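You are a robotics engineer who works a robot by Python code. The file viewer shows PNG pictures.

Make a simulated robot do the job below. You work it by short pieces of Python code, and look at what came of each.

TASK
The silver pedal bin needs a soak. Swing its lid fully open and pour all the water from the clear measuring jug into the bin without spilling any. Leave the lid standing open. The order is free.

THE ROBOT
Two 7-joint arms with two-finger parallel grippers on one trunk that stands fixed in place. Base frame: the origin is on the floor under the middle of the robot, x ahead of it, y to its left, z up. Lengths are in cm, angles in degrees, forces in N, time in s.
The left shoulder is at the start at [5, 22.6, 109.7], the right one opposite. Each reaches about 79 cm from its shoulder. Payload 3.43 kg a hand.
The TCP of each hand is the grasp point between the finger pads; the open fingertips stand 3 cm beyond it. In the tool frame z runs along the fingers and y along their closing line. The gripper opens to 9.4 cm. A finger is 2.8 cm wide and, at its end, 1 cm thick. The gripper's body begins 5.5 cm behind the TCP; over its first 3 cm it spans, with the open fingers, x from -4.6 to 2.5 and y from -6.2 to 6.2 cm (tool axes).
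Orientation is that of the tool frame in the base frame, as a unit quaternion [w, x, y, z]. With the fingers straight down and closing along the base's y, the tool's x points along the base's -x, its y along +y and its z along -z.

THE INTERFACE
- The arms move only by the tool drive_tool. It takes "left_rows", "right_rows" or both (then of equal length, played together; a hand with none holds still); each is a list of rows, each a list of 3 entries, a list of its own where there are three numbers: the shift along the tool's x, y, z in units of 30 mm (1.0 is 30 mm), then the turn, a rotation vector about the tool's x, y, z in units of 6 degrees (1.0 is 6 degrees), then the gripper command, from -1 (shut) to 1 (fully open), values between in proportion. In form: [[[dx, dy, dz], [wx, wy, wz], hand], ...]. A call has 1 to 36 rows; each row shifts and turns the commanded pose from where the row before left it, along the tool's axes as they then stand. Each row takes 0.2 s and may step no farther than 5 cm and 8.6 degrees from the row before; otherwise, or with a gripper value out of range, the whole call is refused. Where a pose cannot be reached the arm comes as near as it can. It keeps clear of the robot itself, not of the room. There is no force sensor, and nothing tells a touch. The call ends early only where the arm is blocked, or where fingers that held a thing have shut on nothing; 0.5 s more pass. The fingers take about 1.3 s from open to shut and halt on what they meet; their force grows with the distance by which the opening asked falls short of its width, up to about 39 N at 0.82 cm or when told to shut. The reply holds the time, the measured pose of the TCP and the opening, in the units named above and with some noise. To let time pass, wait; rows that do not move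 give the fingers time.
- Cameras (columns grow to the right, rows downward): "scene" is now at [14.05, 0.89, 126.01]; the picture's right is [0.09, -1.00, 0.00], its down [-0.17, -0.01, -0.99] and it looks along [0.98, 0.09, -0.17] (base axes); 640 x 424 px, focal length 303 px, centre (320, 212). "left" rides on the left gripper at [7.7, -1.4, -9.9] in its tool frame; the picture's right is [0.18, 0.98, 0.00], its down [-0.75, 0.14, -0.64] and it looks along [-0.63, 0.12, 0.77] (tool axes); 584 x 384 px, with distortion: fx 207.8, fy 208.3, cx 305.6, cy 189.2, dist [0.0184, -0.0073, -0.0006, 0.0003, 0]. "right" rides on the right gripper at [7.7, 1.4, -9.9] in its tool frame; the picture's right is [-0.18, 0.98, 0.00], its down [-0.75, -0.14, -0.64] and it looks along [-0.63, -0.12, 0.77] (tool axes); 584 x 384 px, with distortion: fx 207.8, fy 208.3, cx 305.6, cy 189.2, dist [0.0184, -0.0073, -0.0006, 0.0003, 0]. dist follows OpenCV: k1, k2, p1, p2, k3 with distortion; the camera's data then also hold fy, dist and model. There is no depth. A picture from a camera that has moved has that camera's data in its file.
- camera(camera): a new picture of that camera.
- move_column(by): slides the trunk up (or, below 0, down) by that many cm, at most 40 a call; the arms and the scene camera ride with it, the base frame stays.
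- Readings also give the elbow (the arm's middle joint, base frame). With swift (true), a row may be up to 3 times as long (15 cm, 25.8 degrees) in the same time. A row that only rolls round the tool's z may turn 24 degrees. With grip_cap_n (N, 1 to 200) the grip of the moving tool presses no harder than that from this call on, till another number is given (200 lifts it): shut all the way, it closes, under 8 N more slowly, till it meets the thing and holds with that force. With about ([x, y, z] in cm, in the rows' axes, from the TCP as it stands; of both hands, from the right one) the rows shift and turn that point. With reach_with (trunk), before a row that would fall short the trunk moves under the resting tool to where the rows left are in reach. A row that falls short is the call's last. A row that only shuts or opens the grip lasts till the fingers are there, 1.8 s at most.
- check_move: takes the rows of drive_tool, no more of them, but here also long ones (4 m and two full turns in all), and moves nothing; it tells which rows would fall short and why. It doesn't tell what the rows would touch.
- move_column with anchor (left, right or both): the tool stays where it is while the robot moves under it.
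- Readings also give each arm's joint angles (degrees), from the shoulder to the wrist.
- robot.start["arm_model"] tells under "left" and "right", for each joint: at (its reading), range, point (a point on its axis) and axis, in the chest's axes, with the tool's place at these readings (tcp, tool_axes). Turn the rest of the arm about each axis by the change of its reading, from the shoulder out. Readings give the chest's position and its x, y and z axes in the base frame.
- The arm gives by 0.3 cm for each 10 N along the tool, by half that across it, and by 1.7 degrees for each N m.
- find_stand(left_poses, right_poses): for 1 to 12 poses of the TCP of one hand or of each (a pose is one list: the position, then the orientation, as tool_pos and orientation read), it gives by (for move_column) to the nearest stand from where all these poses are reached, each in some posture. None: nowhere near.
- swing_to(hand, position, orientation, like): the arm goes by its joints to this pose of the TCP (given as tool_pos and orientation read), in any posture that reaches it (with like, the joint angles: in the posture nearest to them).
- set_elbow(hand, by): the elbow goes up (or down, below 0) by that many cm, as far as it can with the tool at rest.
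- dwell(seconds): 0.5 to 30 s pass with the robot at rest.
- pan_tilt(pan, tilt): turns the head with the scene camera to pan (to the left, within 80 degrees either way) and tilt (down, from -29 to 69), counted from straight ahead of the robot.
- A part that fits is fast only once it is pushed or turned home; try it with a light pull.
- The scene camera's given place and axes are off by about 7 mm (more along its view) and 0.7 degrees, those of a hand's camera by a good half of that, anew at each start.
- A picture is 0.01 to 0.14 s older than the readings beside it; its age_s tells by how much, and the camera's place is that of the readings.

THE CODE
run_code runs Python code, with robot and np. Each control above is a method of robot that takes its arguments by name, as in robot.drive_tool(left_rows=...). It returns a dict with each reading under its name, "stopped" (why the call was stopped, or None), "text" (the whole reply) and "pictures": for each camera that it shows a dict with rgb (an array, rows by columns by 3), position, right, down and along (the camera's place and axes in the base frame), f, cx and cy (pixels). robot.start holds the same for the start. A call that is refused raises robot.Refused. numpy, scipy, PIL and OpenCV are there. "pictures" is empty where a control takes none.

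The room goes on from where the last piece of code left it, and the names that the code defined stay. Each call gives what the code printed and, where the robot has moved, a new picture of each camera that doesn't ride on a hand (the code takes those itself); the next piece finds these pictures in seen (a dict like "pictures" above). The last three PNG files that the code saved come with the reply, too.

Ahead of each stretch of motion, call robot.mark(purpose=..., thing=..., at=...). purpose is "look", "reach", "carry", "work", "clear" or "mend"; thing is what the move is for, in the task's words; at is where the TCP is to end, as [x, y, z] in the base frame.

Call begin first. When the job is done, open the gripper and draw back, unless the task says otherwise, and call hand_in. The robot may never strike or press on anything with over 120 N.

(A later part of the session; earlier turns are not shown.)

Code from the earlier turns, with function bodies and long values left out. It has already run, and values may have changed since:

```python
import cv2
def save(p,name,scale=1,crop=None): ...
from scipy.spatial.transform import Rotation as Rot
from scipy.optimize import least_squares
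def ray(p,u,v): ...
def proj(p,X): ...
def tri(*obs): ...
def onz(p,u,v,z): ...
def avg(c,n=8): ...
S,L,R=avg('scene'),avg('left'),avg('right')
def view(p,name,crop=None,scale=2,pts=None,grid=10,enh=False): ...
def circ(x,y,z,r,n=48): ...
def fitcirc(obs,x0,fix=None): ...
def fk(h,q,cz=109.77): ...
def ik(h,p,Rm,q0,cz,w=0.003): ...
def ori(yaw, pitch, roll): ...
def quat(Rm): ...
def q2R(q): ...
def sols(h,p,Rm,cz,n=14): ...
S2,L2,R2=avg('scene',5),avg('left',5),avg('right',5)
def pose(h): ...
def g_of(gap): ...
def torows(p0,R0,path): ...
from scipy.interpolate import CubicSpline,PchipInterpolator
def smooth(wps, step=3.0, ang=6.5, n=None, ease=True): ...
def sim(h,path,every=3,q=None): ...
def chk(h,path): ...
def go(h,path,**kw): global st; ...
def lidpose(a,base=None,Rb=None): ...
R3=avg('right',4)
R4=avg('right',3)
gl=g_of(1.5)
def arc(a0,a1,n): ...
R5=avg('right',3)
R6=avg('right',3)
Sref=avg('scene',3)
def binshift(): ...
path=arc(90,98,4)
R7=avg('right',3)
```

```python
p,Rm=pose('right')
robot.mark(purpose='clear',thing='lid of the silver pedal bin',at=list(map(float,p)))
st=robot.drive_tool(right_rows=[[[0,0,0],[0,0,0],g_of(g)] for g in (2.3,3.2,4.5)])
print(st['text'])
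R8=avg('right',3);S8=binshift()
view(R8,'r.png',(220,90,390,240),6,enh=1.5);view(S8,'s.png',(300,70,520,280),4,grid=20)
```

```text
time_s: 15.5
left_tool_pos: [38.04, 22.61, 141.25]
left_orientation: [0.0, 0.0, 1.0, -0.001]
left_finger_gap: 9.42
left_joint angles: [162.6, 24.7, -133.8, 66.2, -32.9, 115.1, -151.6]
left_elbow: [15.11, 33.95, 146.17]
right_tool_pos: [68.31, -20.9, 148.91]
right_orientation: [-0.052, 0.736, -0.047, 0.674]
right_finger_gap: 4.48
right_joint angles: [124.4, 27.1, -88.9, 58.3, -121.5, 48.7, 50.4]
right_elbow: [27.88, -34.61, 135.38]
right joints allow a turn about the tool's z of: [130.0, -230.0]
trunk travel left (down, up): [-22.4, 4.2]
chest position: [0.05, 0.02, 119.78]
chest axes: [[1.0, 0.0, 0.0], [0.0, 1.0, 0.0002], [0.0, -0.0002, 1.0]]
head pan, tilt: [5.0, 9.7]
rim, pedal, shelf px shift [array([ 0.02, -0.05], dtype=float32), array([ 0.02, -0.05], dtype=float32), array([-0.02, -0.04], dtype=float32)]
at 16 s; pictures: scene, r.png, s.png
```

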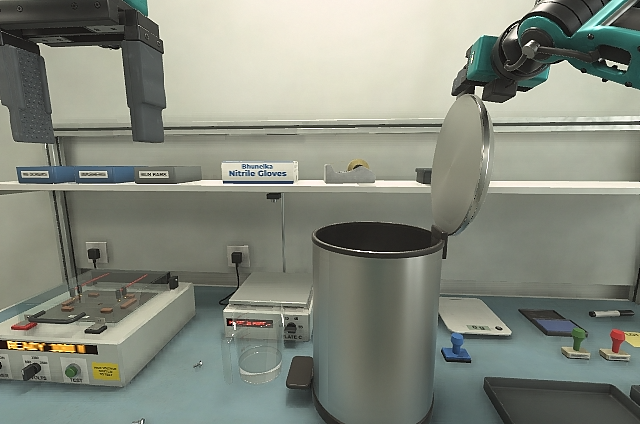

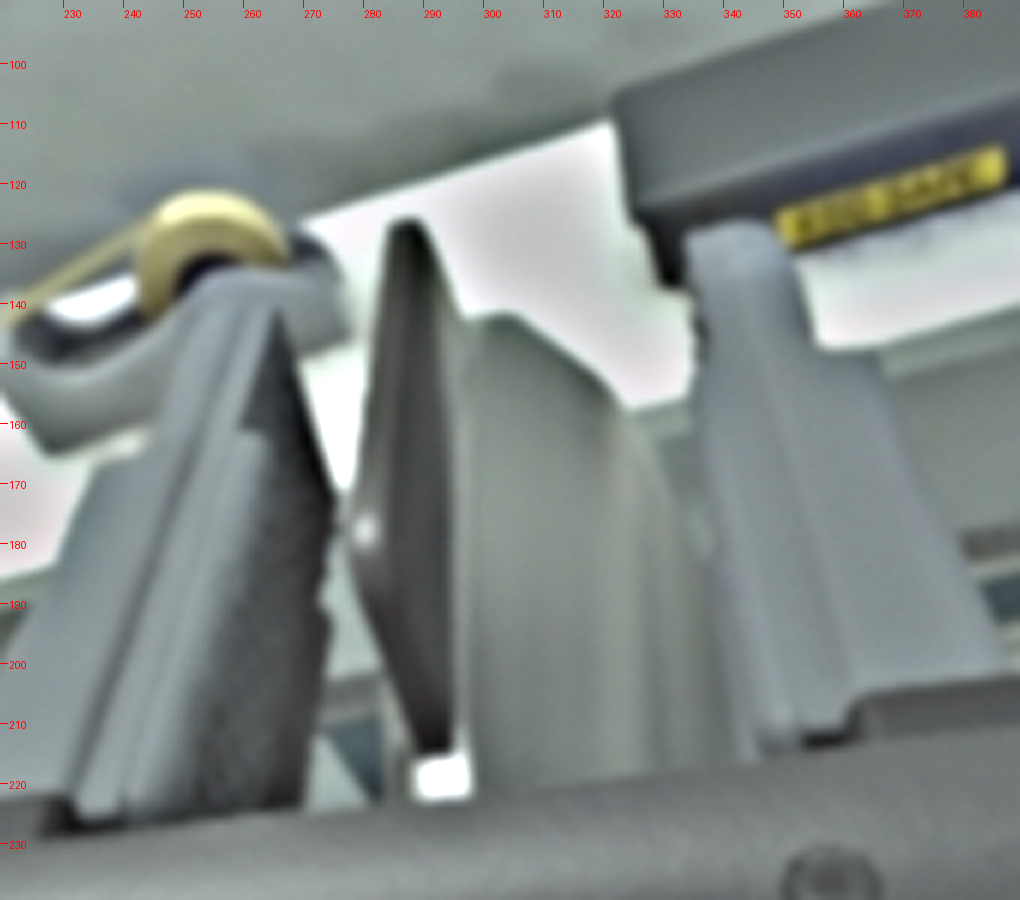

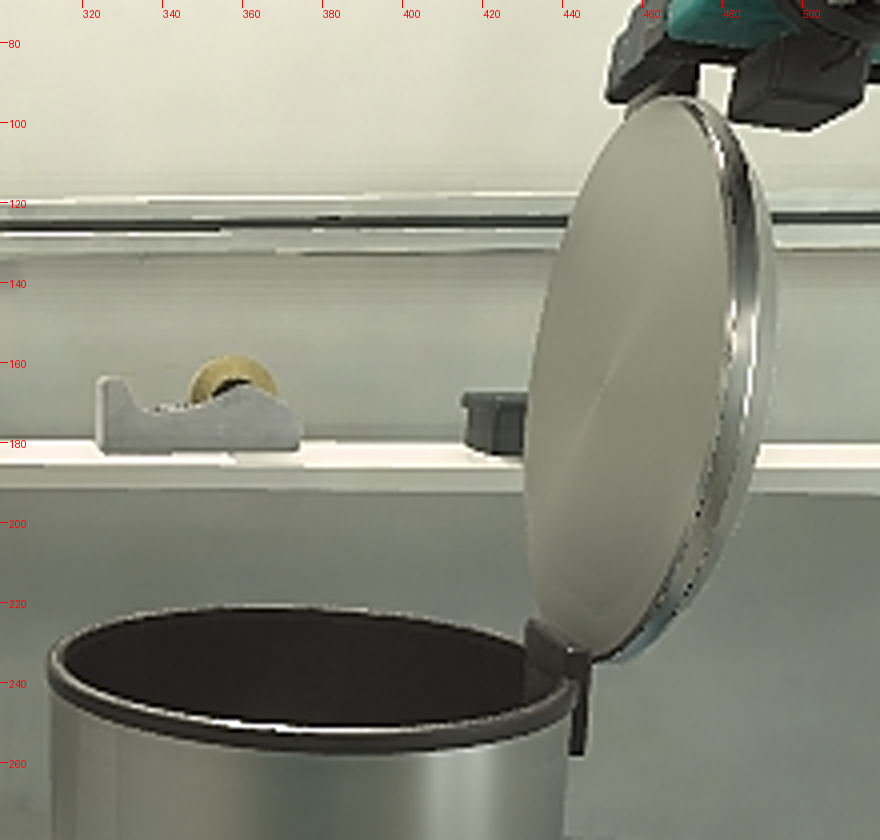

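```python
print('low',tri((S,225.5,338),(L,292,175.5),(R,521,113),(S2,228.5,382.7),(L2,293,157.8),(R5,28,331),(R2,492,99.5)))
print('bend',tri((L,292,199),(R,560,131),(S2,224.5,341),(R2,522,113),(R5,3,314)))
print('attach',tri((R,545,149),(R2,509,128),(R5,37,290),(S2,237,327)))
print('rim',fitcirc([(S,[(252,262),(263,262),(229,270),(258,281)]),(S2,[(260,326),(255,327),(232,315),(262,300)]),(L,[(272,206),(255,210),(285,211.5)]),(R,[(555,166),(540,184)]),(R5,[(27,275),(45,246),(70,233),(110,282),(90,292),(65,298)])],[75,20,102.5,5.5]))
print('water',fitcirc([(S,[(236,322),(254,330),(280,317),(260,308),(270,327),(243,312.5)]),(S2,[(238.3,362),(255,372),(281.3,357),(264,345.5),(275,367),(245,351)]),(L,[(260,191),(275,181.7),(290,194),(276,205)]),(R,[(490,130),(510,140),(479,136)]),(R5,[(54,295),(63,275),(100,260),(122,271),(75,311)])],[74.6,19.8,91.5,4.8]))
print('bin mouth',fitcirc([(S8,[(315,237),(330,227),(360,222),(400,223.5),(330,245),(360,250),(390,251.5),(420,249),(440,241)])],[71,-4.6,122.3,11.4],{2:122.3}))
```

```text
low (array([67.27, 24.27, 91.24]), [0.15, 0.42, 0.19, 0.08, 0.67, 0.97, 0.19])
bend (array([ 67.8 ,  25.06, 100.37]), [0.51, 0.38, 0.21, 0.28, 0.74])
attach (array([ 71.43,  23.86, 100.71]), [0.37, 0.44, 0.45, 0.45])
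rim (array([ 77.12,  21.12, 101.53,   6.18]), array([0.6, 0.2, 0.3, 0.7, 0.6, 0.2, 3.3, 0.5, 2.2, 4.1, 1.1, 0.9, 0.5,
       1.7, 0.5, 0.5, 1.4, 1.6, 0.3]))
water (array([76.58, 20.71, 90.44,  5.12]), array([1.7, 1. , 0.2, 0.2, 0.5, 0.5, 2. , 1.3, 0.2, 0.5, 0.2, 1. , 2.9,
       2.1, 3.2, 1.9, 2.9, 0.6, 2.1, 2.3, 3.7, 2. , 1.9, 2.6]))
bin mouth (array([ 70.61,  -4.62, 122.3 ,  11.45]), array([0.6, 1.8, 0. , 0.6, 0.4, 0.4, 0.5, 0.6, 0.2]))
at 16 s; pictures: none, as the robot has not moved
```

```python
# gripper outline from the hand picture
pl,Rl=pose('left');Lx=avg('left',2)
for uv in [(148,207),(460,243),(100,280),(500,308),(108,281),(495,311)]:
    o,d=ray(Lx,*uv);o=Rl.T@(o-pl);d=Rl.T@d;print(uv,o+d*(-5.5-o[2])/d[2],o+d*(2.5-o[0])/d[0])
bar=np.array([67.1,24.3,95.8]);Rg=ori(58,25,0)
grasp=bar-1.6*Rg[:,2]
W1=grasp-5.5*Rg[:,2]+np.array([-3,1.8,3.5])
def lpath(n=36):
    out=[]
    ps=PchipInterpolator([0,.35,.7,1],np.array([pl,[50,24,132],[58,23,115],W1]))
    for i in range(1,n+1):
        s=i/n;s=s-0.12*np.sin(2*np.pi*s)/(2*np.pi)
        yaw=58*s**1.5;pit=90-65*s;roll=180*(1-s**1.15)
        out.append((ps(s),ori(yaw,pit,roll),1+(g_of(3.0)-1)*s))
    return out
pathL=lpath()
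rw=torows(pl,Rl,pathL);print(max(np.linalg.norm(r[1])*6 for r in rw),max(np.linalg.norm(r[0])*3 for r in rw))
qL=sim('left',pathL,3);chk('left',pathL)
sim('left',[(grasp-4.5*Rg[:,2],Rg,0),(grasp,Rg,0)],1,qL)
pr,Rr=pose('right')
pathR=smooth([(pr,Rr,g_of(4.5)),(pr-6*Rr[:,2]+[0,0,1.2],Rr,g_of(5)),([55,-25,148],ori(5,8,5),.5),([50,-28,141],ori(15,15,0),1)])
print(len(pathR));sim('right',pathR,3);chk('right',pathR)
```

```text
(148, 207) [ 2.51 -5.14 -5.5 ] [ 2.5  -5.15 -5.49]
(460, 243) [ 2.6  4.9 -5.5] [ 2.5   5.03 -5.41]
(100, 280) [-2.48 -8.37 -5.5 ] [ 2.5  -4.94 -7.64]
(500, 308) [-1.99 10.49 -5.5 ] [ 2.5   4.89 -7.53]
(108, 281) [-2.51 -8.08 -5.5 ] [ 2.5  -4.78 -7.65]
(495, 311) [-2.38 10.53 -5.5 ] [ 2.5   4.67 -7.62]
7.846312183632555 1.8099341638072937
0 [ 39.01  22.79 140.85] [ 162.   25. -135.   66.  -34.  113. -150.] e0.00 elb [ 15.  34. 146.] wr [ 38.  23. 160.]
3 [ 41.84  23.26 139.36] [ 162.   25. -138.   68.  -36.  105. -141.] e0.00 elb [ 15.  34. 146.] wr [ 40.  23. 158.]
6 [ 44.62  23.63 137.41] [ 162.   24. -142.   71.  -37.   96. -128.] e0.00 elb [ 15.  34. 146.] wr [ 41.  23. 156.]
9 [ 47.33  23.9  134.99] [ 162.   23. -146.   75.  -38.   86. -111.] e0.00 elb [ 15.  34. 146.] wr [ 42.  23. 153.]
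12 [ 49.9   24.   132.12] [ 161.   24. -147.   81.  -44.   76.  -89.] e0.00 elb [ 16.  34. 146.] wr [ 43.  23. 150.]
15 [ 52.4   23.91 128.38] [ 158.   25. -147.   87.  -53.   67.  -61.] e0.00 elb [ 17.  34. 145.] wr [ 44.  21. 145.]
18 [ 54.79  23.67 123.65] [ 153.   24. -147.   92.  -66.   60.  -27.] e0.00 elb [ 19.  34. 144.] wr [ 45.  20. 139.]
21 [ 56.78  23.32 118.75] [ 146.   21. -147.   95.  -81.   57.   10.] e0.00 elb [ 22.  33. 143.] wr [ 46.  17. 133.]
24 [ 58.16  22.94 114.44] [ 139.   17. -147.   95.  -93.   59.   45.] e0.00 elb [ 26.  31. 141.] wr [ 47.  15. 128.]
27 [ 59.17  22.45 110.73] [ 131.   13. -147.   93. -101.   64.   74.] e0.00 elb [ 29.  28. 138.] wr [ 48.  13. 122.]
30 [ 59.96  21.83 107.35] [ 124.    8. -147.   87. -104.   71.   99.] e0.00 elb [ 31.  25. 135.] wr [ 49.  10. 118.]
33 [ 60.5   21.13 104.26] [ 116.    3. -147.   80. -106.   78.  120.] e0.00 elb [ 33.  23. 131.] wr [ 51.   8. 113.]
35 [ 60.69  20.64 102.3 ] [ 110.   -1. -147.   73. -106.   82.  132.] e0.00 elb [ 34.  21. 129.] wr [ 52.   6. 110.]
every row is in reach
0 [64.17 19.61 98.38] [  99.   -5. -147.   56. -108.   80.  126.] e0.00 elb [ 35.  19. 123.] wr [ 55.   5. 106.]
1 [66.33 23.07 96.48] [  94.   -2. -147.   48. -111.   76.  123.] e0.00 elb [ 35.  20. 120.] wr [ 57.   8. 105.]
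10
0 [ 66.35 -20.91 149.79] [ 126.   30.  -89.   63. -122.   52.   52.] e0.00 elb [ 27. -36. 136.] wr [ 47. -21. 151.]
3 [ 59.66 -21.82 150.22] [ 131.   39.  -88.   80. -120.   59.   54.] e0.00 elb [ 24. -40. 136.] wr [ 41. -23. 152.]
6 [ 53.34 -25.97 146.57] [ 132.   55.  -85.   97. -110.   61.   45.] e0.00 elb [ 19. -46. 133.] wr [ 35. -29. 150.]
9 [ 50. -28. 141.] [130.  67. -85. 106. -99.  59.  33.] e0.00 elb [ 15. -50. 129.] wr [ 32. -33. 146.]
every row is in reach
at 16 s; pictures: scene
```

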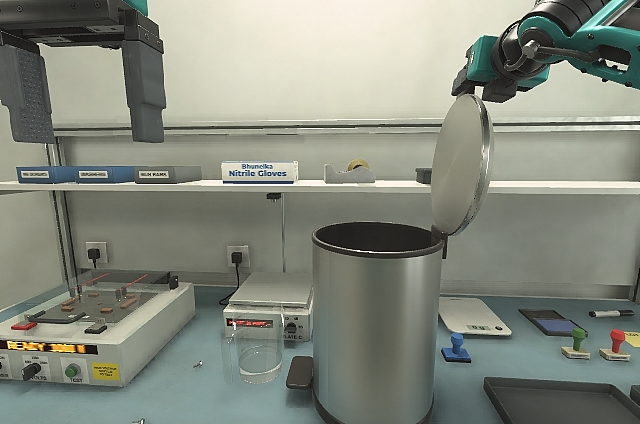

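```python
robot.mark(purpose='clear',thing='lid of the silver pedal bin',at=[50,-28,141])
go('right',pathR)
robot.mark(purpose='reach',thing='clear measuring jug',at=list(map(float,W1)))
go('left',pathL)
L9=avg('left',6);R9=avg('right',3);S9=binshift()
barpts=np.array([[67.1,24.3,z] for z in np.arange(91.4,100.5,1)])
view(L9,'l.png',None,2,pts=np.vstack([barpts,circ(74.8,19.85,91.58,4.77)]),grid=50)
view(R9,'r.png',None,2,grid=50)
```

```text
stopped None pos [ 49.93 -27.94 141.08] err [-0.07  0.06  0.08] ang 0.4 gap 9.36 q [130.7, 66.6, -85.8, 105.8, -98.9, 58.9, 33.0] elbow [15.44, -49.7, 128.56] chest [-0.13, -0.07, 119.56] t 18.0
stopped None pos [ 60.76  20.72 102.29] err [ 0.07  0.08 -0.01] ang 0.3 gap 3.07 q [99.0, 10.8, -123.9, 73.3, -127.4, 96.9, 124.6] elbow [35.13, 26.97, 122.98] chest [-0.04, -0.05, 119.71] t 25.7
rim, pedal, shelf px shift [array([ 0.11, -0.02], dtype=float32), array([-0.9, -1.5], dtype=float32), array([-0.  , -0.14], dtype=float32)]
at 26 s; pictures: scene, l.png, r.png
```

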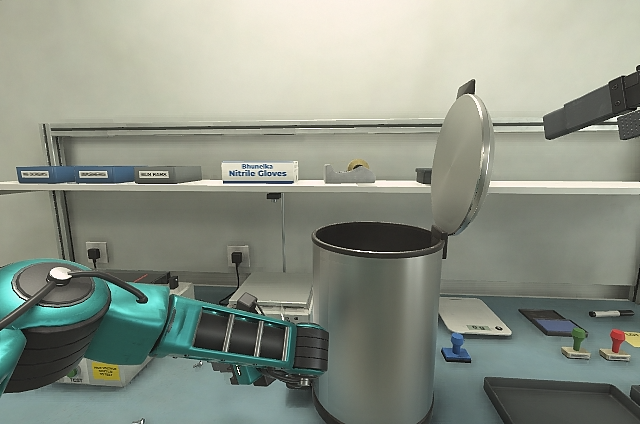

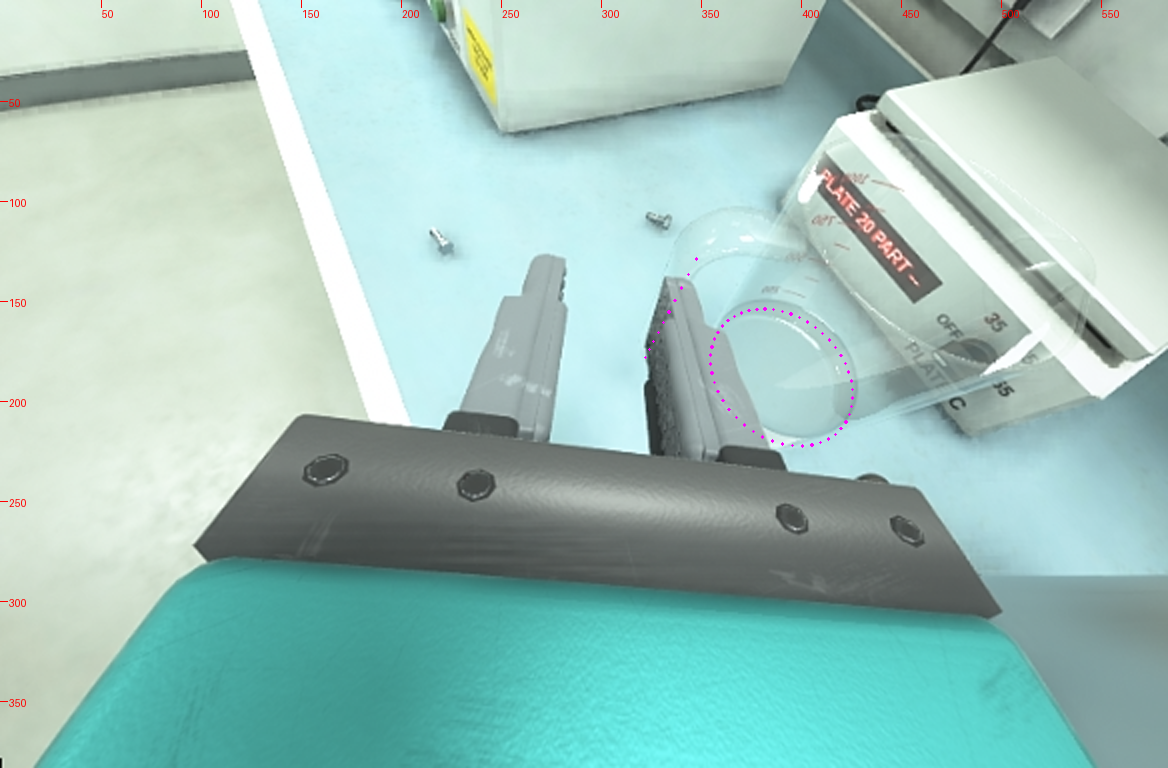

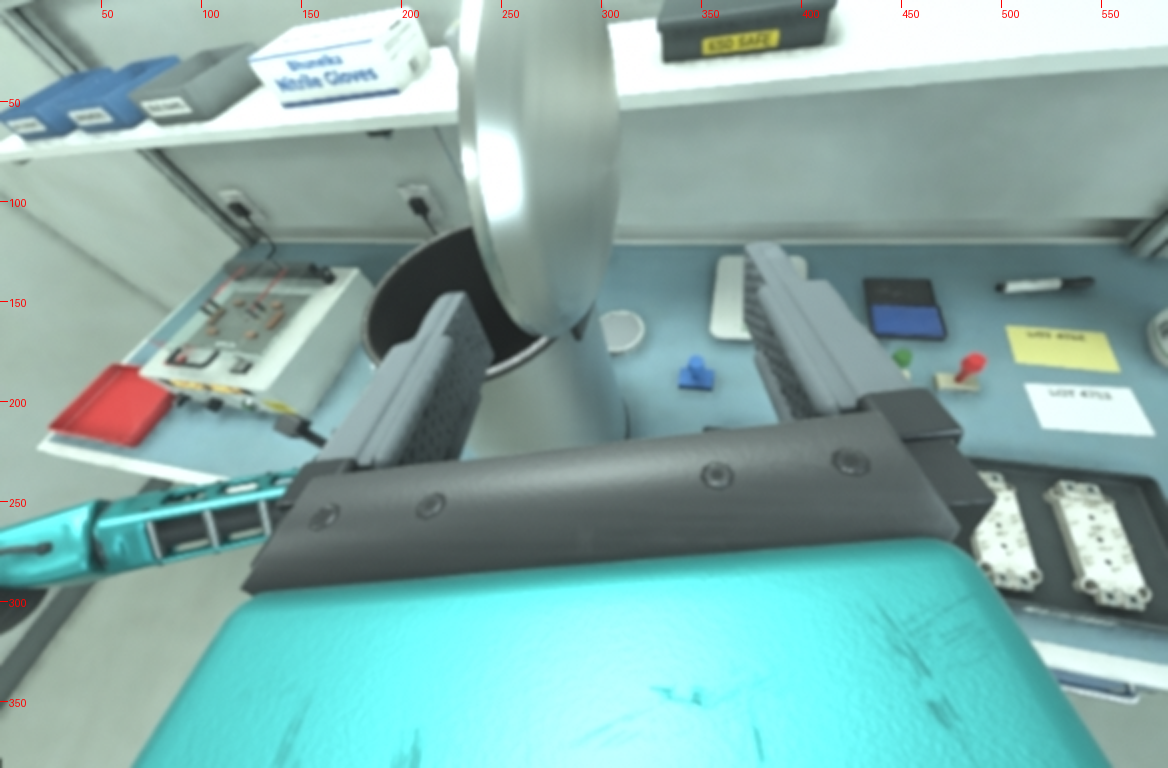

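```python
view(L9,'l.png',(300,50,560,240),4.5,enh=3,grid=10)
view(L9,'l2.png',(305,90,405,200),9,enh=4,grid=10)
print('screws',proj(L9,[[59.1,38.4,88.42],[75.37,35.07,88.64]]))
print(tri((L,346,155.5),(L9,220.5,120)),tri((L,321.5,195.5),(L9,328.5,110)))
```

```text
screws [[222.62 125.2 ]
 [329.85 113.89]]
(array([58.85, 38.45, 89.14]), [0.27, 0.27]) (array([74.42, 34.81, 89.85]), [0.17, 0.17])
at 26 s; pictures: l.png, l2.png
```

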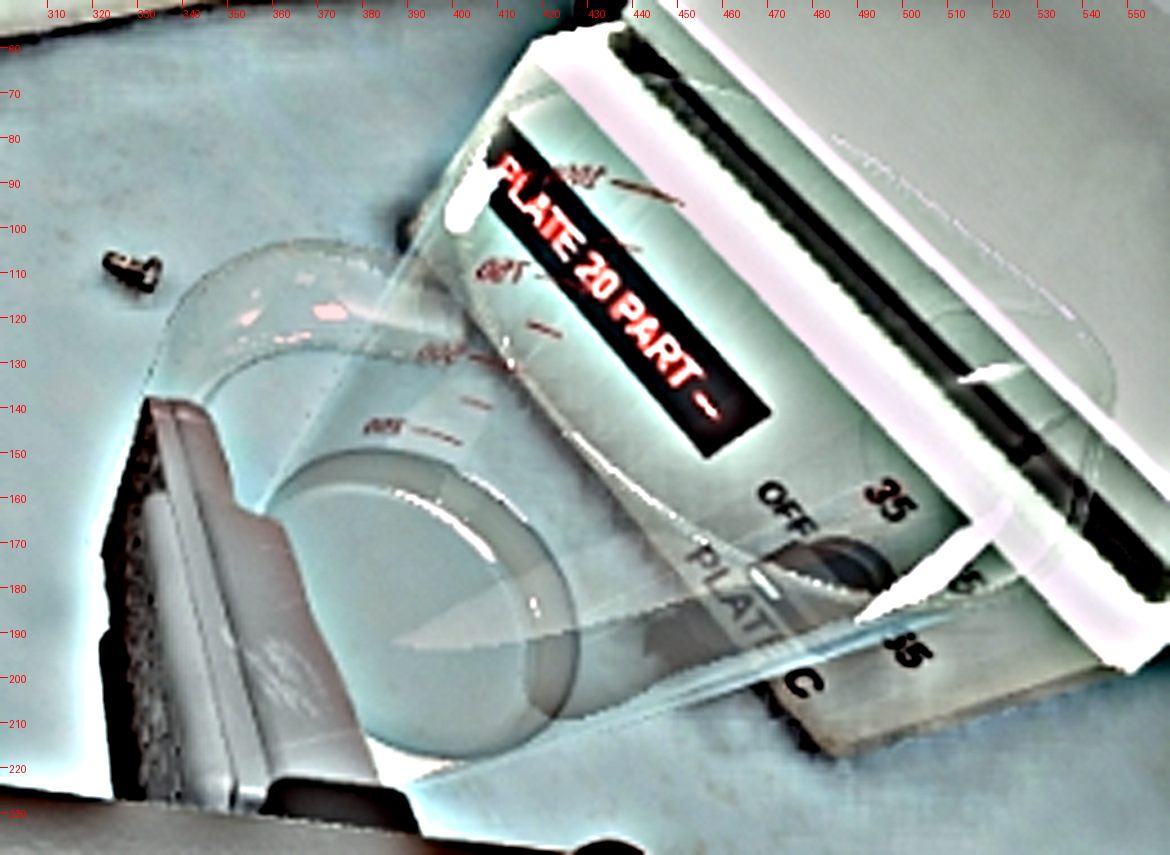

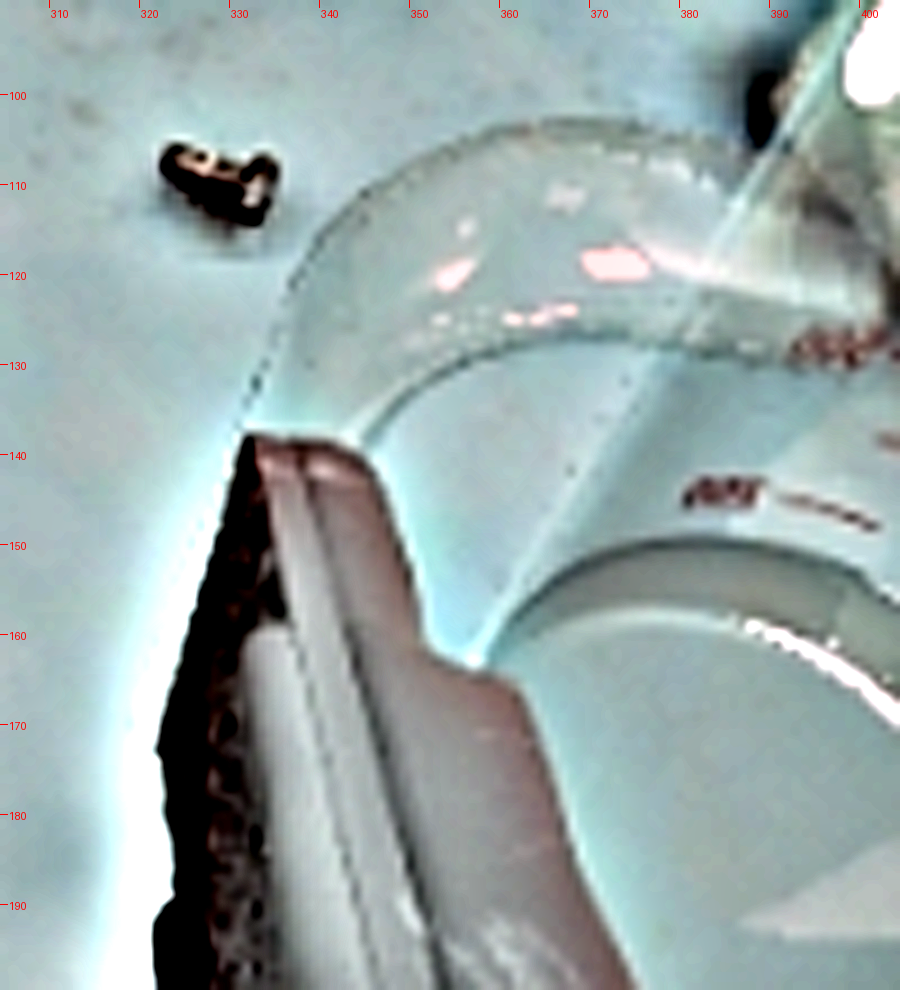

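```python
V={'S':S,'S2':S2,'L':L,'L2':L2,'L9':L9,'R':R,'R2':R2,'R3':R3,'R4':R4,'R5':R5}
PT=[{'S':(133,374.5),'L':(346,155.5),'L2':(341,139),'L9':(220.5,120)},
{'S':(195.5,326),'S2':(197.5,364),'L':(321.5,195.5),'L2':(319.5,177.3),'R':(546,133.5),'R2':(515.5,117.5),'L9':(328.5,110)},
{'S':(224,283),'S2':(225.7,317.7),'L2':(306,209.5),'L9':(413,76),'R5':(56,212)},
{'S':(271.3,284.7),'S2':(272.3,319.7),'L2':(274,205),'L9':(470.5,141),'R5':(126,227)},
{'S':(271.3,292.5),'S2':(272.3,327.3),'L2':(274,200.5),'L9':(456.5,151),'R5':(127,232.5)},
{'S':(303,175.3),'S2':(304,223.5),'R2':(507,213),'R3':(308.5,106.5),'R4':(305,125.5)},
{'S':(298,178.2),'S2':(298.8,232),'R2':(525,184.7)},
{'S':(225.5,338),'L':(292,175.5),'R':(521,113),'S2':(228.5,382.7),'L2':(293,157.8),'R5':(28,331),'R2':(492,99.5)},
{'L':(292,199),'R':(560,131),'S2':(224.5,341),'R2':(522,113),'R5':(3,314),'L9':(350,120)},
{'R':(545,149),'R2':(509,128),'R5':(37,290),'L9':(402,121)}]
WAT={'S':[(236,322),(254,330),(280,317),(260,308),(270,327),(243,312.5)],'S2':[(238.3,362),(255,372),(281.3,357),(264,345.5),(275,367),(245,351)],'L':[(260,191),(275,181.7),(290,194),(276,205)],'R':[(490,130),(510,140),(479,136)],'R5':[(54,295),(63,275),(100,260),(122,271),(75,311)],'L9':[(360,161),(382,149),(410,159),(428,190),(420,211),(400,218)]}
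RIM={'S':[(252,262),(263,262),(258,281)],'S2':[(260,326),(255,327)],'L':[(272,206),(255,210),(285,211.5)],'R':[(555,166),(540,184)],'R5':[(27,275),(45,246),(70,233),(110,282),(90,292),(65,298)],'L9':[(402,95),(412,130),(433,153),(453,168),(485,181),(450,67.5),(488,81),(420,70)]}
def corr(p,c):
    p=dict(p);M=np.stack([p['right'],p['down'],p['along']],1)
    p['position']=np.array(p['position'])+M@c[:3];M=M@Rot.from_rotvec(np.radians(c[3:6])).as_matrix()
    p['right'],p['down'],p['along']=M.T;return p
def cdist(p,C,uvs):
    pr=proj(p,C);out=[]
    for uv in uvs:
        i=np.argmin(np.linalg.norm(pr-uv,axis=1));t=pr[(i+1)%len(pr)]-pr[i-1];t/=np.linalg.norm(t);e=np.array(uv)-pr[i];out.append(t[0]*e[1]-t[1]*e[0])
    return out
def res(x):
    cs={'S':x[:6],'L':x[6:12],'R':x[12:18]};W={k:corr(v,cs[k[0]]) for k,v in V.items()}
    out=list(x[:6]/.6)+list(x[6:18]/.35)
    for i,d in enumerate(PT):
        for k,uv in d.items(): out+=list((proj(W[k],x[24+3*i:27+3*i])[0]-uv)/(1 if i<8 else 2.5))
    for k,u in WAT.items(): out+=cdist(W[k],circ(x[18],x[19],x[20],x[21],240),u)
    for k,u in RIM.items(): out+=cdist(W[k],circ(x[18],x[19],x[22],x[23],240),u)
    return np.array(out)
x0=np.r_[np.zeros(18),74.8,19.9,91.6,4.8,102.5,5.5,np.concatenate([tri(*[(V[k],*uv) for k,uv in d.items()])[0] for d in PT])]
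s=least_squares(res,x0,loss='soft_l1');x=s.x
print(np.sqrt(np.mean(s.fun**2)));print(x[:18].reshape(3,6));print(x[18:24]);print(x[24:].reshape(-1,3))
CS={'scene':x[:6],'left':x[6:12],'right':x[12:18]}
jc=x[18:20];X=x[24:].reshape(-1,3)
for i in (7,8,9): d=jc-X[i,:2];print(np.degrees(np.arctan2(d[1],d[0])),np.linalg.norm(d))
Lc=corr(L9,CS['left']);sp=onz(Lc,547,132,x[22]);d=sp[:2]-jc;print('spout',sp,np.degrees(np.arctan2(d[1],d[0])),np.linalg.norm(d))
p,Rm=pose('left');tips=np.array([p+Rm@np.array([a,b,3]) for a in(-1.4,1.4) for b in(-1.53,1.53)])
view(Lc,'l.png',(240,50,560,240),3.6,enh=2,pts=np.vstack([circ(*jc,x[20],x[21]),circ(*jc,x[22],x[23],90),np.linspace(X[7],X[8],10),tips]),grid=20)
```

```text
0.49675507419909554
[[ 0.04 -0.53 -0.62 -0.14  0.11 -0.03]
 [ 0.11  0.06  0.43 -0.31  0.25 -0.09]
 [ 0.22  0.36  0.11 -0.35  0.08 -0.56]]
[ 75.88  20.23  91.01   4.94 102.47   5.89]
[[ 59.35  38.73  88.4 ]
 [ 75.55  35.32  88.64]
 [ 87.38  32.77  94.21]
 [ 87.8   20.18  93.99]
 [ 87.64  20.1   91.8 ]
 [ 74.28   9.41 123.54]
 [ 67.81   9.5  123.39]
 [ 67.35  24.27  91.23]
 [ 67.54  24.71 100.57]
 [ 70.52  22.45 101.86]]
-25.376460577157385 9.447718260769312
-28.2741597367086 9.472965751785871
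-22.509923308668167 5.806112489398577
spout [ 82.09  16.51 102.47] -30.92363914825806 7.237503511984809
at 26 s; pictures: l.png
```

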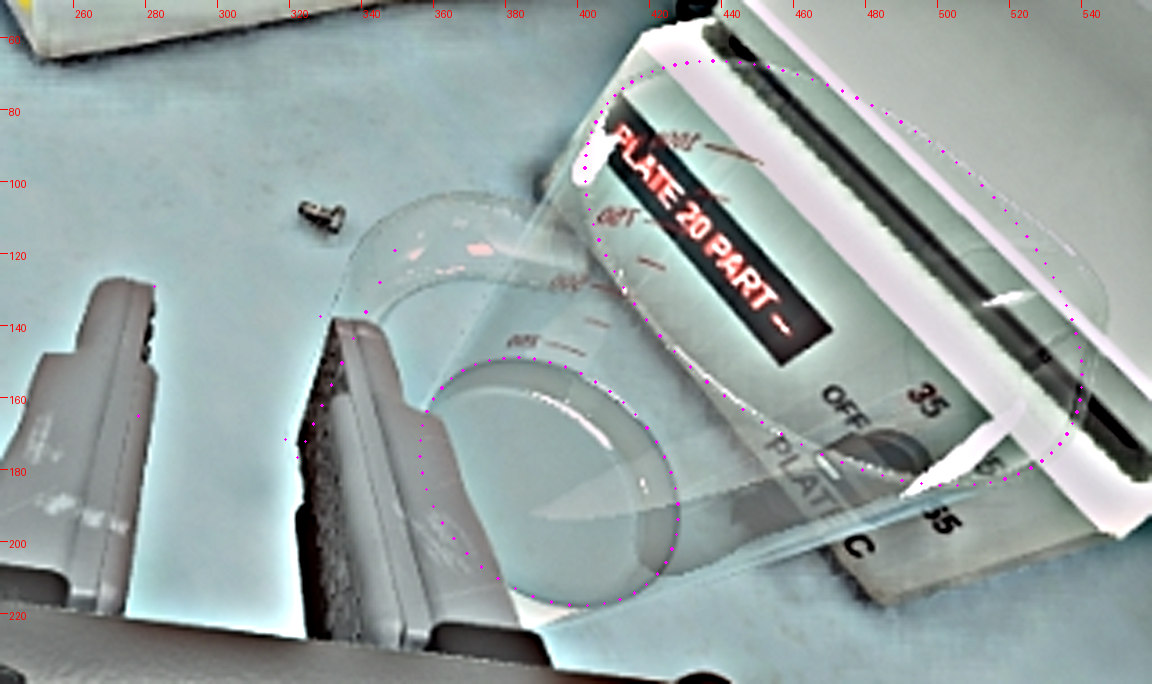

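```python
bar=np.array([67.4,24.5,95.8]);Rg=ori(60,25,0);Rp=ori(58,25,0)
grasp=bar-1.5*Rg[:,2]
pre=bar-5.2*Rp[:,2]
robot.mark(purpose='reach',thing='clear measuring jug',at=list(map(float,pre)))
p,Rm=pose('left')
go('left',smooth([(p,Rm,g_of(3)),(pre,Rp,g_of(3))],step=1.8))
L10=corr(avg('left',6),CS['left']);S10=binshift()
view(L10,'l.png',(230,0,470,240),4.5,enh=2.5,pts=np.vstack([circ(*jc,x[20],x[21]),np.linspace(X[7],X[8],10)]),grid=20)
view(S10,'s.png',(220,280,400,424),5)
```

```text
stopped None pos [64.84 20.44 98.11] err [-0.06 -0.06  0.11] ang 0.4 gap 3.07 q [90.4, 3.6, -125.3, 53.6, -129.7, 88.9, 119.7] elbow [35.41, 22.96, 118.68] chest [-0.04, -0.06, 119.71] t 27.2
rim, pedal, shelf px shift [array([ 0.12, -0.03], dtype=float32), array([-1.71,  0.91], dtype=float32), array([-0.02, -0.18], dtype=float32)]
at 27 s; pictures: scene, l.png, s.png
```

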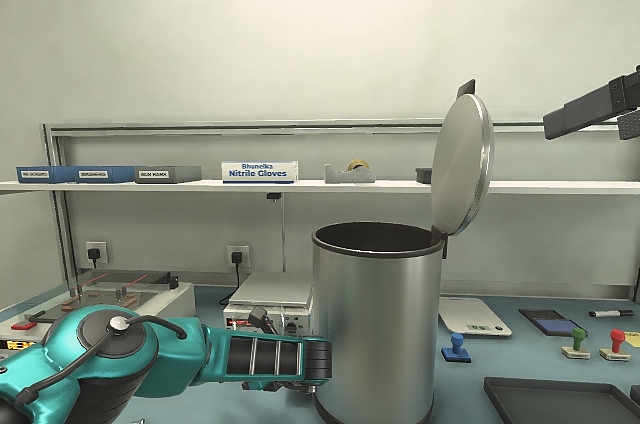

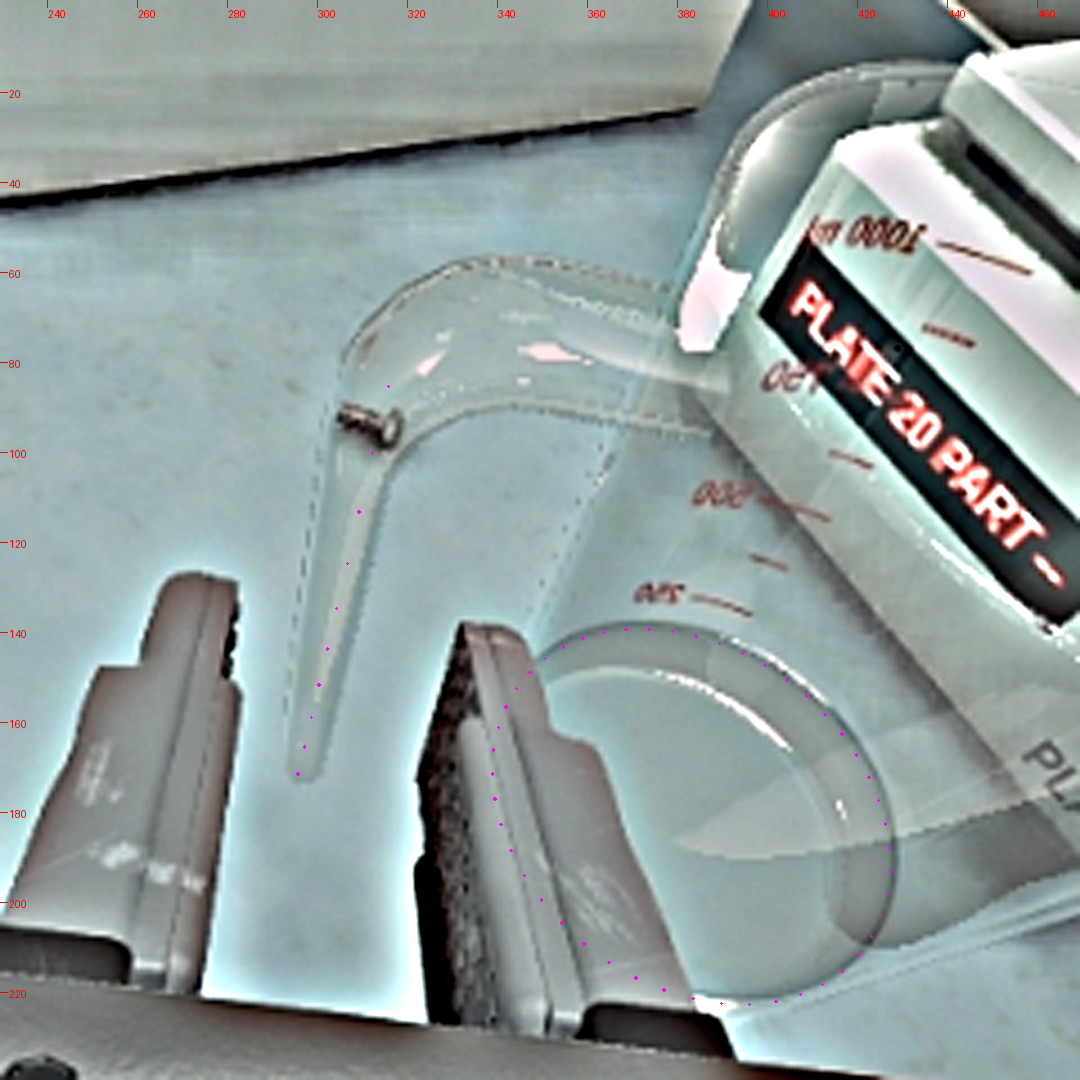

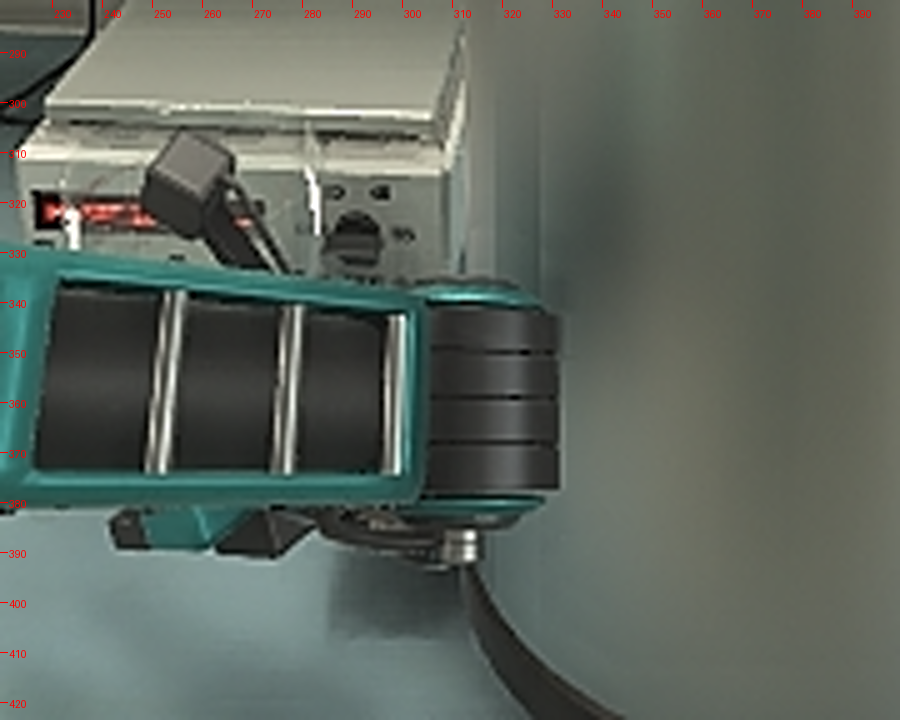

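```python
Rg=ori(61.5,25,0);grasp=bar-1.3*Rg[:,2]
robot.mark(purpose='reach',thing='clear measuring jug',at=list(map(float,grasp)))
p,Rm=pose('left')
path=smooth([(p,Rm,g_of(3)),(grasp,Rg,g_of(2.6))],step=1.2)+[(grasp,Rg,g_of(1.6)),(grasp,Rg,-1),(grasp,Rg,-1)]
go('left',path)
L11=corr(avg('left',6),CS['left'])
view(L11,'l.png',(230,0,530,250),3.8,enh=2.5,pts=np.vstack([circ(*jc,x[20],x[21]),circ(*jc,x[22],x[23],90),np.linspace(X[7],X[8],10)]),grid=20)
```

```text
stopped None pos [66.81 23.38 96.38] err [-0.03 -0.08  0.03] ang 0.1 gap 1.23 q [85.2, 1.2, -125.3, 38.9, -129.4, 83.6, 115.1] elbow [34.87, 21.73, 116.33] chest [-0.06, -0.05, 119.71] t 29.7
at 30 s; pictures: scene, l.png
```

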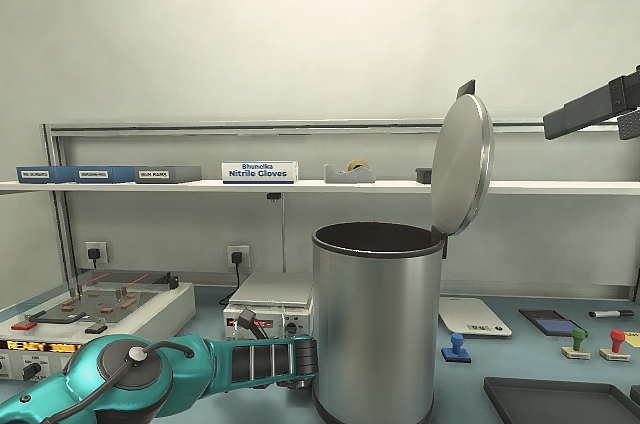

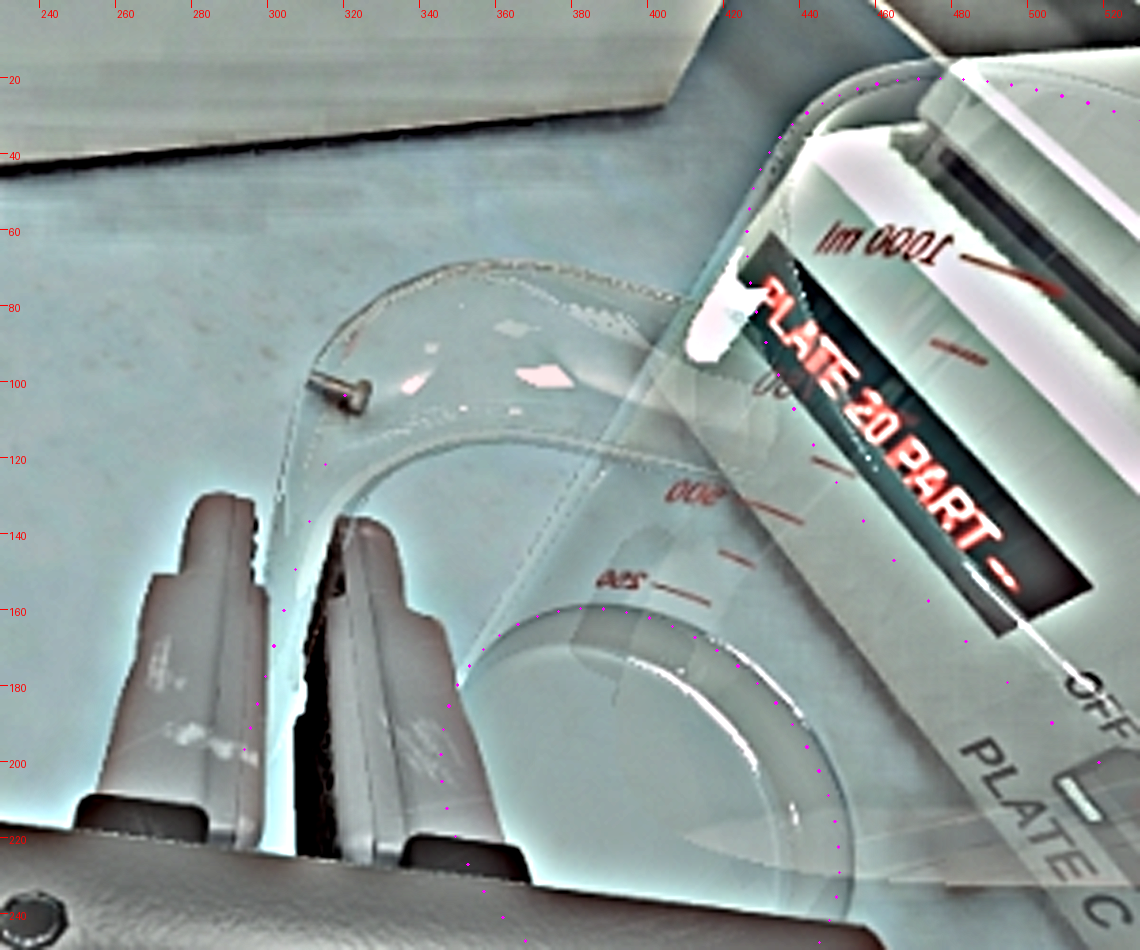

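```python
r=robot.camera(camera='left');print(r['text'])
pg,Rg_m=pose('left')
# jug frame: origin at base centre, x to the spout, z up
Rj0=Rot.from_euler('z',-28,degrees=True).as_matrix();oj0=np.array([*jc,88.2])
tcp_j=Rj0.T@(pg-oj0);R_j=Rj0.T@Rg_m
lip=np.array([7.2,0,14.3])
JP=np.vstack([circ(0,0,z,4.7+z/14.3*1.3,24) for z in np.linspace(0,14.3,8)]+[[lip],[[-9.5,0,3]]])
def jugpose(lipw,head,tilt):
    Rj=Rot.from_euler('ZY',[head,tilt],degrees=True).as_matrix();o=np.array(lipw)-Rj@lip
    return o+Rj@tcp_j,Rj@R_j
def jugpts(p,Rm,Q=JP):
    Rj=Rm@R_j.T;return (p-Rj@tcp_j)+np.atleast_2d(Q)@Rj.T
Sc=corr(S8,CS['scene'])
print(fitcirc([(corr(S,CS['scene']),[(311,186.5),(330,190.5),(350,192),(385,193.3),(420,192.2),(440,190),(447,187.5)]),(corr(S2,CS['scene']),[(312,239),(320,246),(340,253),(360,256),(390,257.7),(420,254.5),(440,248)]),(corr(R,CS['right']),[(460,192),(480,188.3),(505,186.7),(525,189)])],[71,-5,121.3,12.4]))
BC=np.array([71,-4.7])
def dbin(Q):
    Q=np.atleast_2d(Q);r=np.linalg.norm(Q[:,:2]-BC,axis=1)
    return np.min(np.hypot(np.maximum(abs(r-11.8)-.4,0),np.maximum(Q[:,2]-122.8,0)))
HP=np.array([[a,b,c] for a in(-4.6,2.5) for b in(-5.2,5.2) for c in(-5.5,-11)]+[[9.5,-1.4,-9.9],[0,0,3]])
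def clear(path,every=3):
    for i,(p,Rm,g) in enumerate(path):
        if i%every==0 or i==len(path)-1:
            print(i,'jug %.1f hand %.1f wrist %.1f'%(dbin(jugpts(p,Rm)),dbin(p+HP@Rm.T),dbin(p-19*Rm[:,2])-4),'lip',jugpts(p,Rm,lip)[0])
G=lambda t:(*t,-1)
carry=smooth([(pg,Rg_m,-1),(pg+[-.5,.5,6],Rg_m,-1),G(jugpose([76,14.5,122],-55,0)),G(jugpose([71,11,134],-80,10)),G(jugpose([69.5,4,133.5],-88,38))],step=2.0,ang=4.5)
clear(carry);qc=sim('left',carry,4);chk('left',carry)
def pourpose(t):
    y=np.interp(t,[38,55,65,90,115],[4,0,-1.5,-2,-2.5]);z=np.interp(t,[38,55,65,90,115],[133.5,131,129.5,126.5,126])
    return G(jugpose([69.5,y,z],-88,t))
pour=[pourpose(t) for t in np.arange(40,116,5)]
clear(pour,2);sim('left',pour,2,qc)
print(robot.check_move(left_rows=torows(pg,Rg_m,carry[1::2]+pour))['text'])
```

```text
taken
(array([ 71.1 ,  -4.81, 121.79,  12.23]), array([0.2, 0.3, 0.2, 0.4, 0.1, 0.6, 0.6, 0.6, 0.4, 0.2, 0.1, 0.2, 0.9,
       0.4, 0.2, 0.3, 0.4, 0.1]))
0 jug 7.3 hand 3.9 wrist 1.8 lip [ 82.12  16.92 103.98]
3 jug 7.6 hand 4.5 wrist 2.5 lip [ 81.72  17.31 108.59]
6 jug 7.1 hand 7.1 wrist 6.7 lip [ 79.79  15.95 113.7 ]
9 jug 7.2 hand 11.0 wrist 11.9 lip [ 77.13  15.09 119.5 ]
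12 jug 6.5 hand 13.8 wrist 16.1 lip [ 74.7   13.37 125.35]
15 jug 6.9 hand 15.6 wrist 20.8 lip [ 72.64  11.83 130.92]
18 jug 7.8 hand 17.8 wrist 24.6 lip [ 70.86  10.64 134.14]
21 jug 7.4 hand 17.9 wrist 24.7 lip [ 70.28   8.06 134.21]
24 jug 6.4 hand 17.2 wrist 24.2 lip [ 69.7    4.97 133.75]
25 jug 6.0 hand 17.0 wrist 24.0 lip [ 69.5   4.  133.5]
0 [66.69 23.45 97.86] [  88.    3. -125.   43. -129.   85.  115.] e0.00 elb [ 35.  22. 117.] wr [ 58.   8. 106.]
4 [ 66.15  24.17 104.1 ] [  98.   10. -124.   58. -128.   88.  114.] e0.00 elb [ 35.  26. 123.] wr [ 57.  10. 112.]
8 [ 65.42  26.4  111.37] [ 110.   24. -124.   79. -132.   81.  108.] e0.00 elb [ 32.  33. 129.] wr [ 53.  15. 119.]
12 [ 65.38  27.6  120.  ] [ 121.   33. -122.   87. -131.   70.   90.] e0.00 elb [ 28.  38. 133.] wr [ 50.  19. 128.]
16 [ 66.28  27.96 128.85] [ 129.   37. -119.   81. -120.   59.   63.] e0.00 elb [ 25.  39. 135.] wr [ 50.  23. 137.]
20 [ 66.9   26.52 134.55] [ 132.   32. -118.   74. -113.   59.   42.] e0.00 elb [ 25.  37. 137.] wr [ 50.  22. 142.]
24 [ 67.34  22.08 138.25] [ 134.   23. -118.   67. -111.   61.   29.] e0.00 elb [ 26.  33. 139.] wr [ 50.  17. 145.]
25 [ 67.44  20.86 138.95] [ 134.   21. -118.   65. -111.   62.   26.] e0.00 elb [ 27.  32. 139.] wr [ 50.  15. 145.]
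every row is in reach
0 jug 5.9 hand 16.8 wrist 23.7 lip [ 69.5    3.53 133.21]
2 jug 5.0 hand 15.8 wrist 22.4 lip [ 69.5    1.18 131.74]
4 jug 4.5 hand 15.2 wrist 21.3 lip [ 69.5   -0.75 130.25]
6 jug 4.8 hand 15.2 wrist 20.3 lip [ 69.5  -1.6 128.9]
8 jug 5.4 hand 15.4 wrist 19.3 lip [ 69.5  -1.8 127.7]
10 jug 5.7 hand 15.3 wrist 18.0 lip [ 69.5  -2.  126.5]
12 jug 6.9 hand 14.7 wrist 17.3 lip [ 69.5  -2.2 126.3]
14 jug 8.0 hand 13.9 wrist 16.4 lip [ 69.5  -2.4 126.1]
15 jug 8.2 hand 13.3 wrist 15.8 lip [ 69.5  -2.5 126. ]
0 [ 67.44  20.19 139.25] [ 134.   19. -118.   64. -111.   62.   25.] e0.00 elb [ 27.  31. 139.] wr [ 50.  15. 145.]
2 [ 67.49  16.53 140.59] [ 134.   12. -120.   59. -112.   65.   19.] e0.00 elb [ 27.  27. 140.] wr [ 50.  10. 146.]
4 [ 67.55  12.84 141.65] [ 134.    4. -121.   53. -113.   67.   13.] e0.00 elb [ 28.  23. 140.] wr [ 51.   5. 146.]
6 [ 67.63   9.8  142.49] [ 133.   -2. -123.   47. -114.   68.    5.] e0.00 elb [ 28.  20. 139.] wr [ 51.   2. 145.]
8 [ 67.71   7.07 143.08] [ 131.   -8. -125.   41. -116.   68.   -2.] e0.00 elb [ 28.  17. 138.] wr [ 51.  -1. 145.]
10 [ 67.81   4.06 143.19] [ 129.  -15. -128.   34. -118.   68.  -10.] e0.00 elb [ 28.  13. 137.] wr [ 51.  -5. 143.]
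12 [ 67.92   0.87 143.8 ] [ 124.  -23. -130.   20. -119.   65.  -23.] e0.00 elb [ 28.   9. 134.] wr [ 51.  -8. 143.]
13 [ 67.97  -0.76 143.91] [ 117.  -23.  -97.   18. -155.   68.  -31.] e0.42 elb [ 29.   9. 132.] wr [ 51.  -9. 142.]
14 [ 68.02  -2.41 143.88] [ 115.  -23.  -90.   20. -164.   69.  -35.] e1.01 elb [ 30.   9. 131.] wr [ 50. -10. 141.]
15 [ 68.08  -4.06 143.72] [ 115.  -23.  -93.   22. -164.   69.  -37.] e1.60 elb [ 30.   9. 131.] wr [ 50. -11. 140.]
left hand would fall short: row 27, 28, 29 (row 27: the arm would meet the robot's body; short by 1.7 cm and 5.0 degrees; no clear posture reaches the last pose from here; it does with the tool turned by [9.0, -8.0, -27.0] degrees about the base axes; with reach_with the robot looks for a place from which the rows are in reach)
at 30 s; pictures: scene
```

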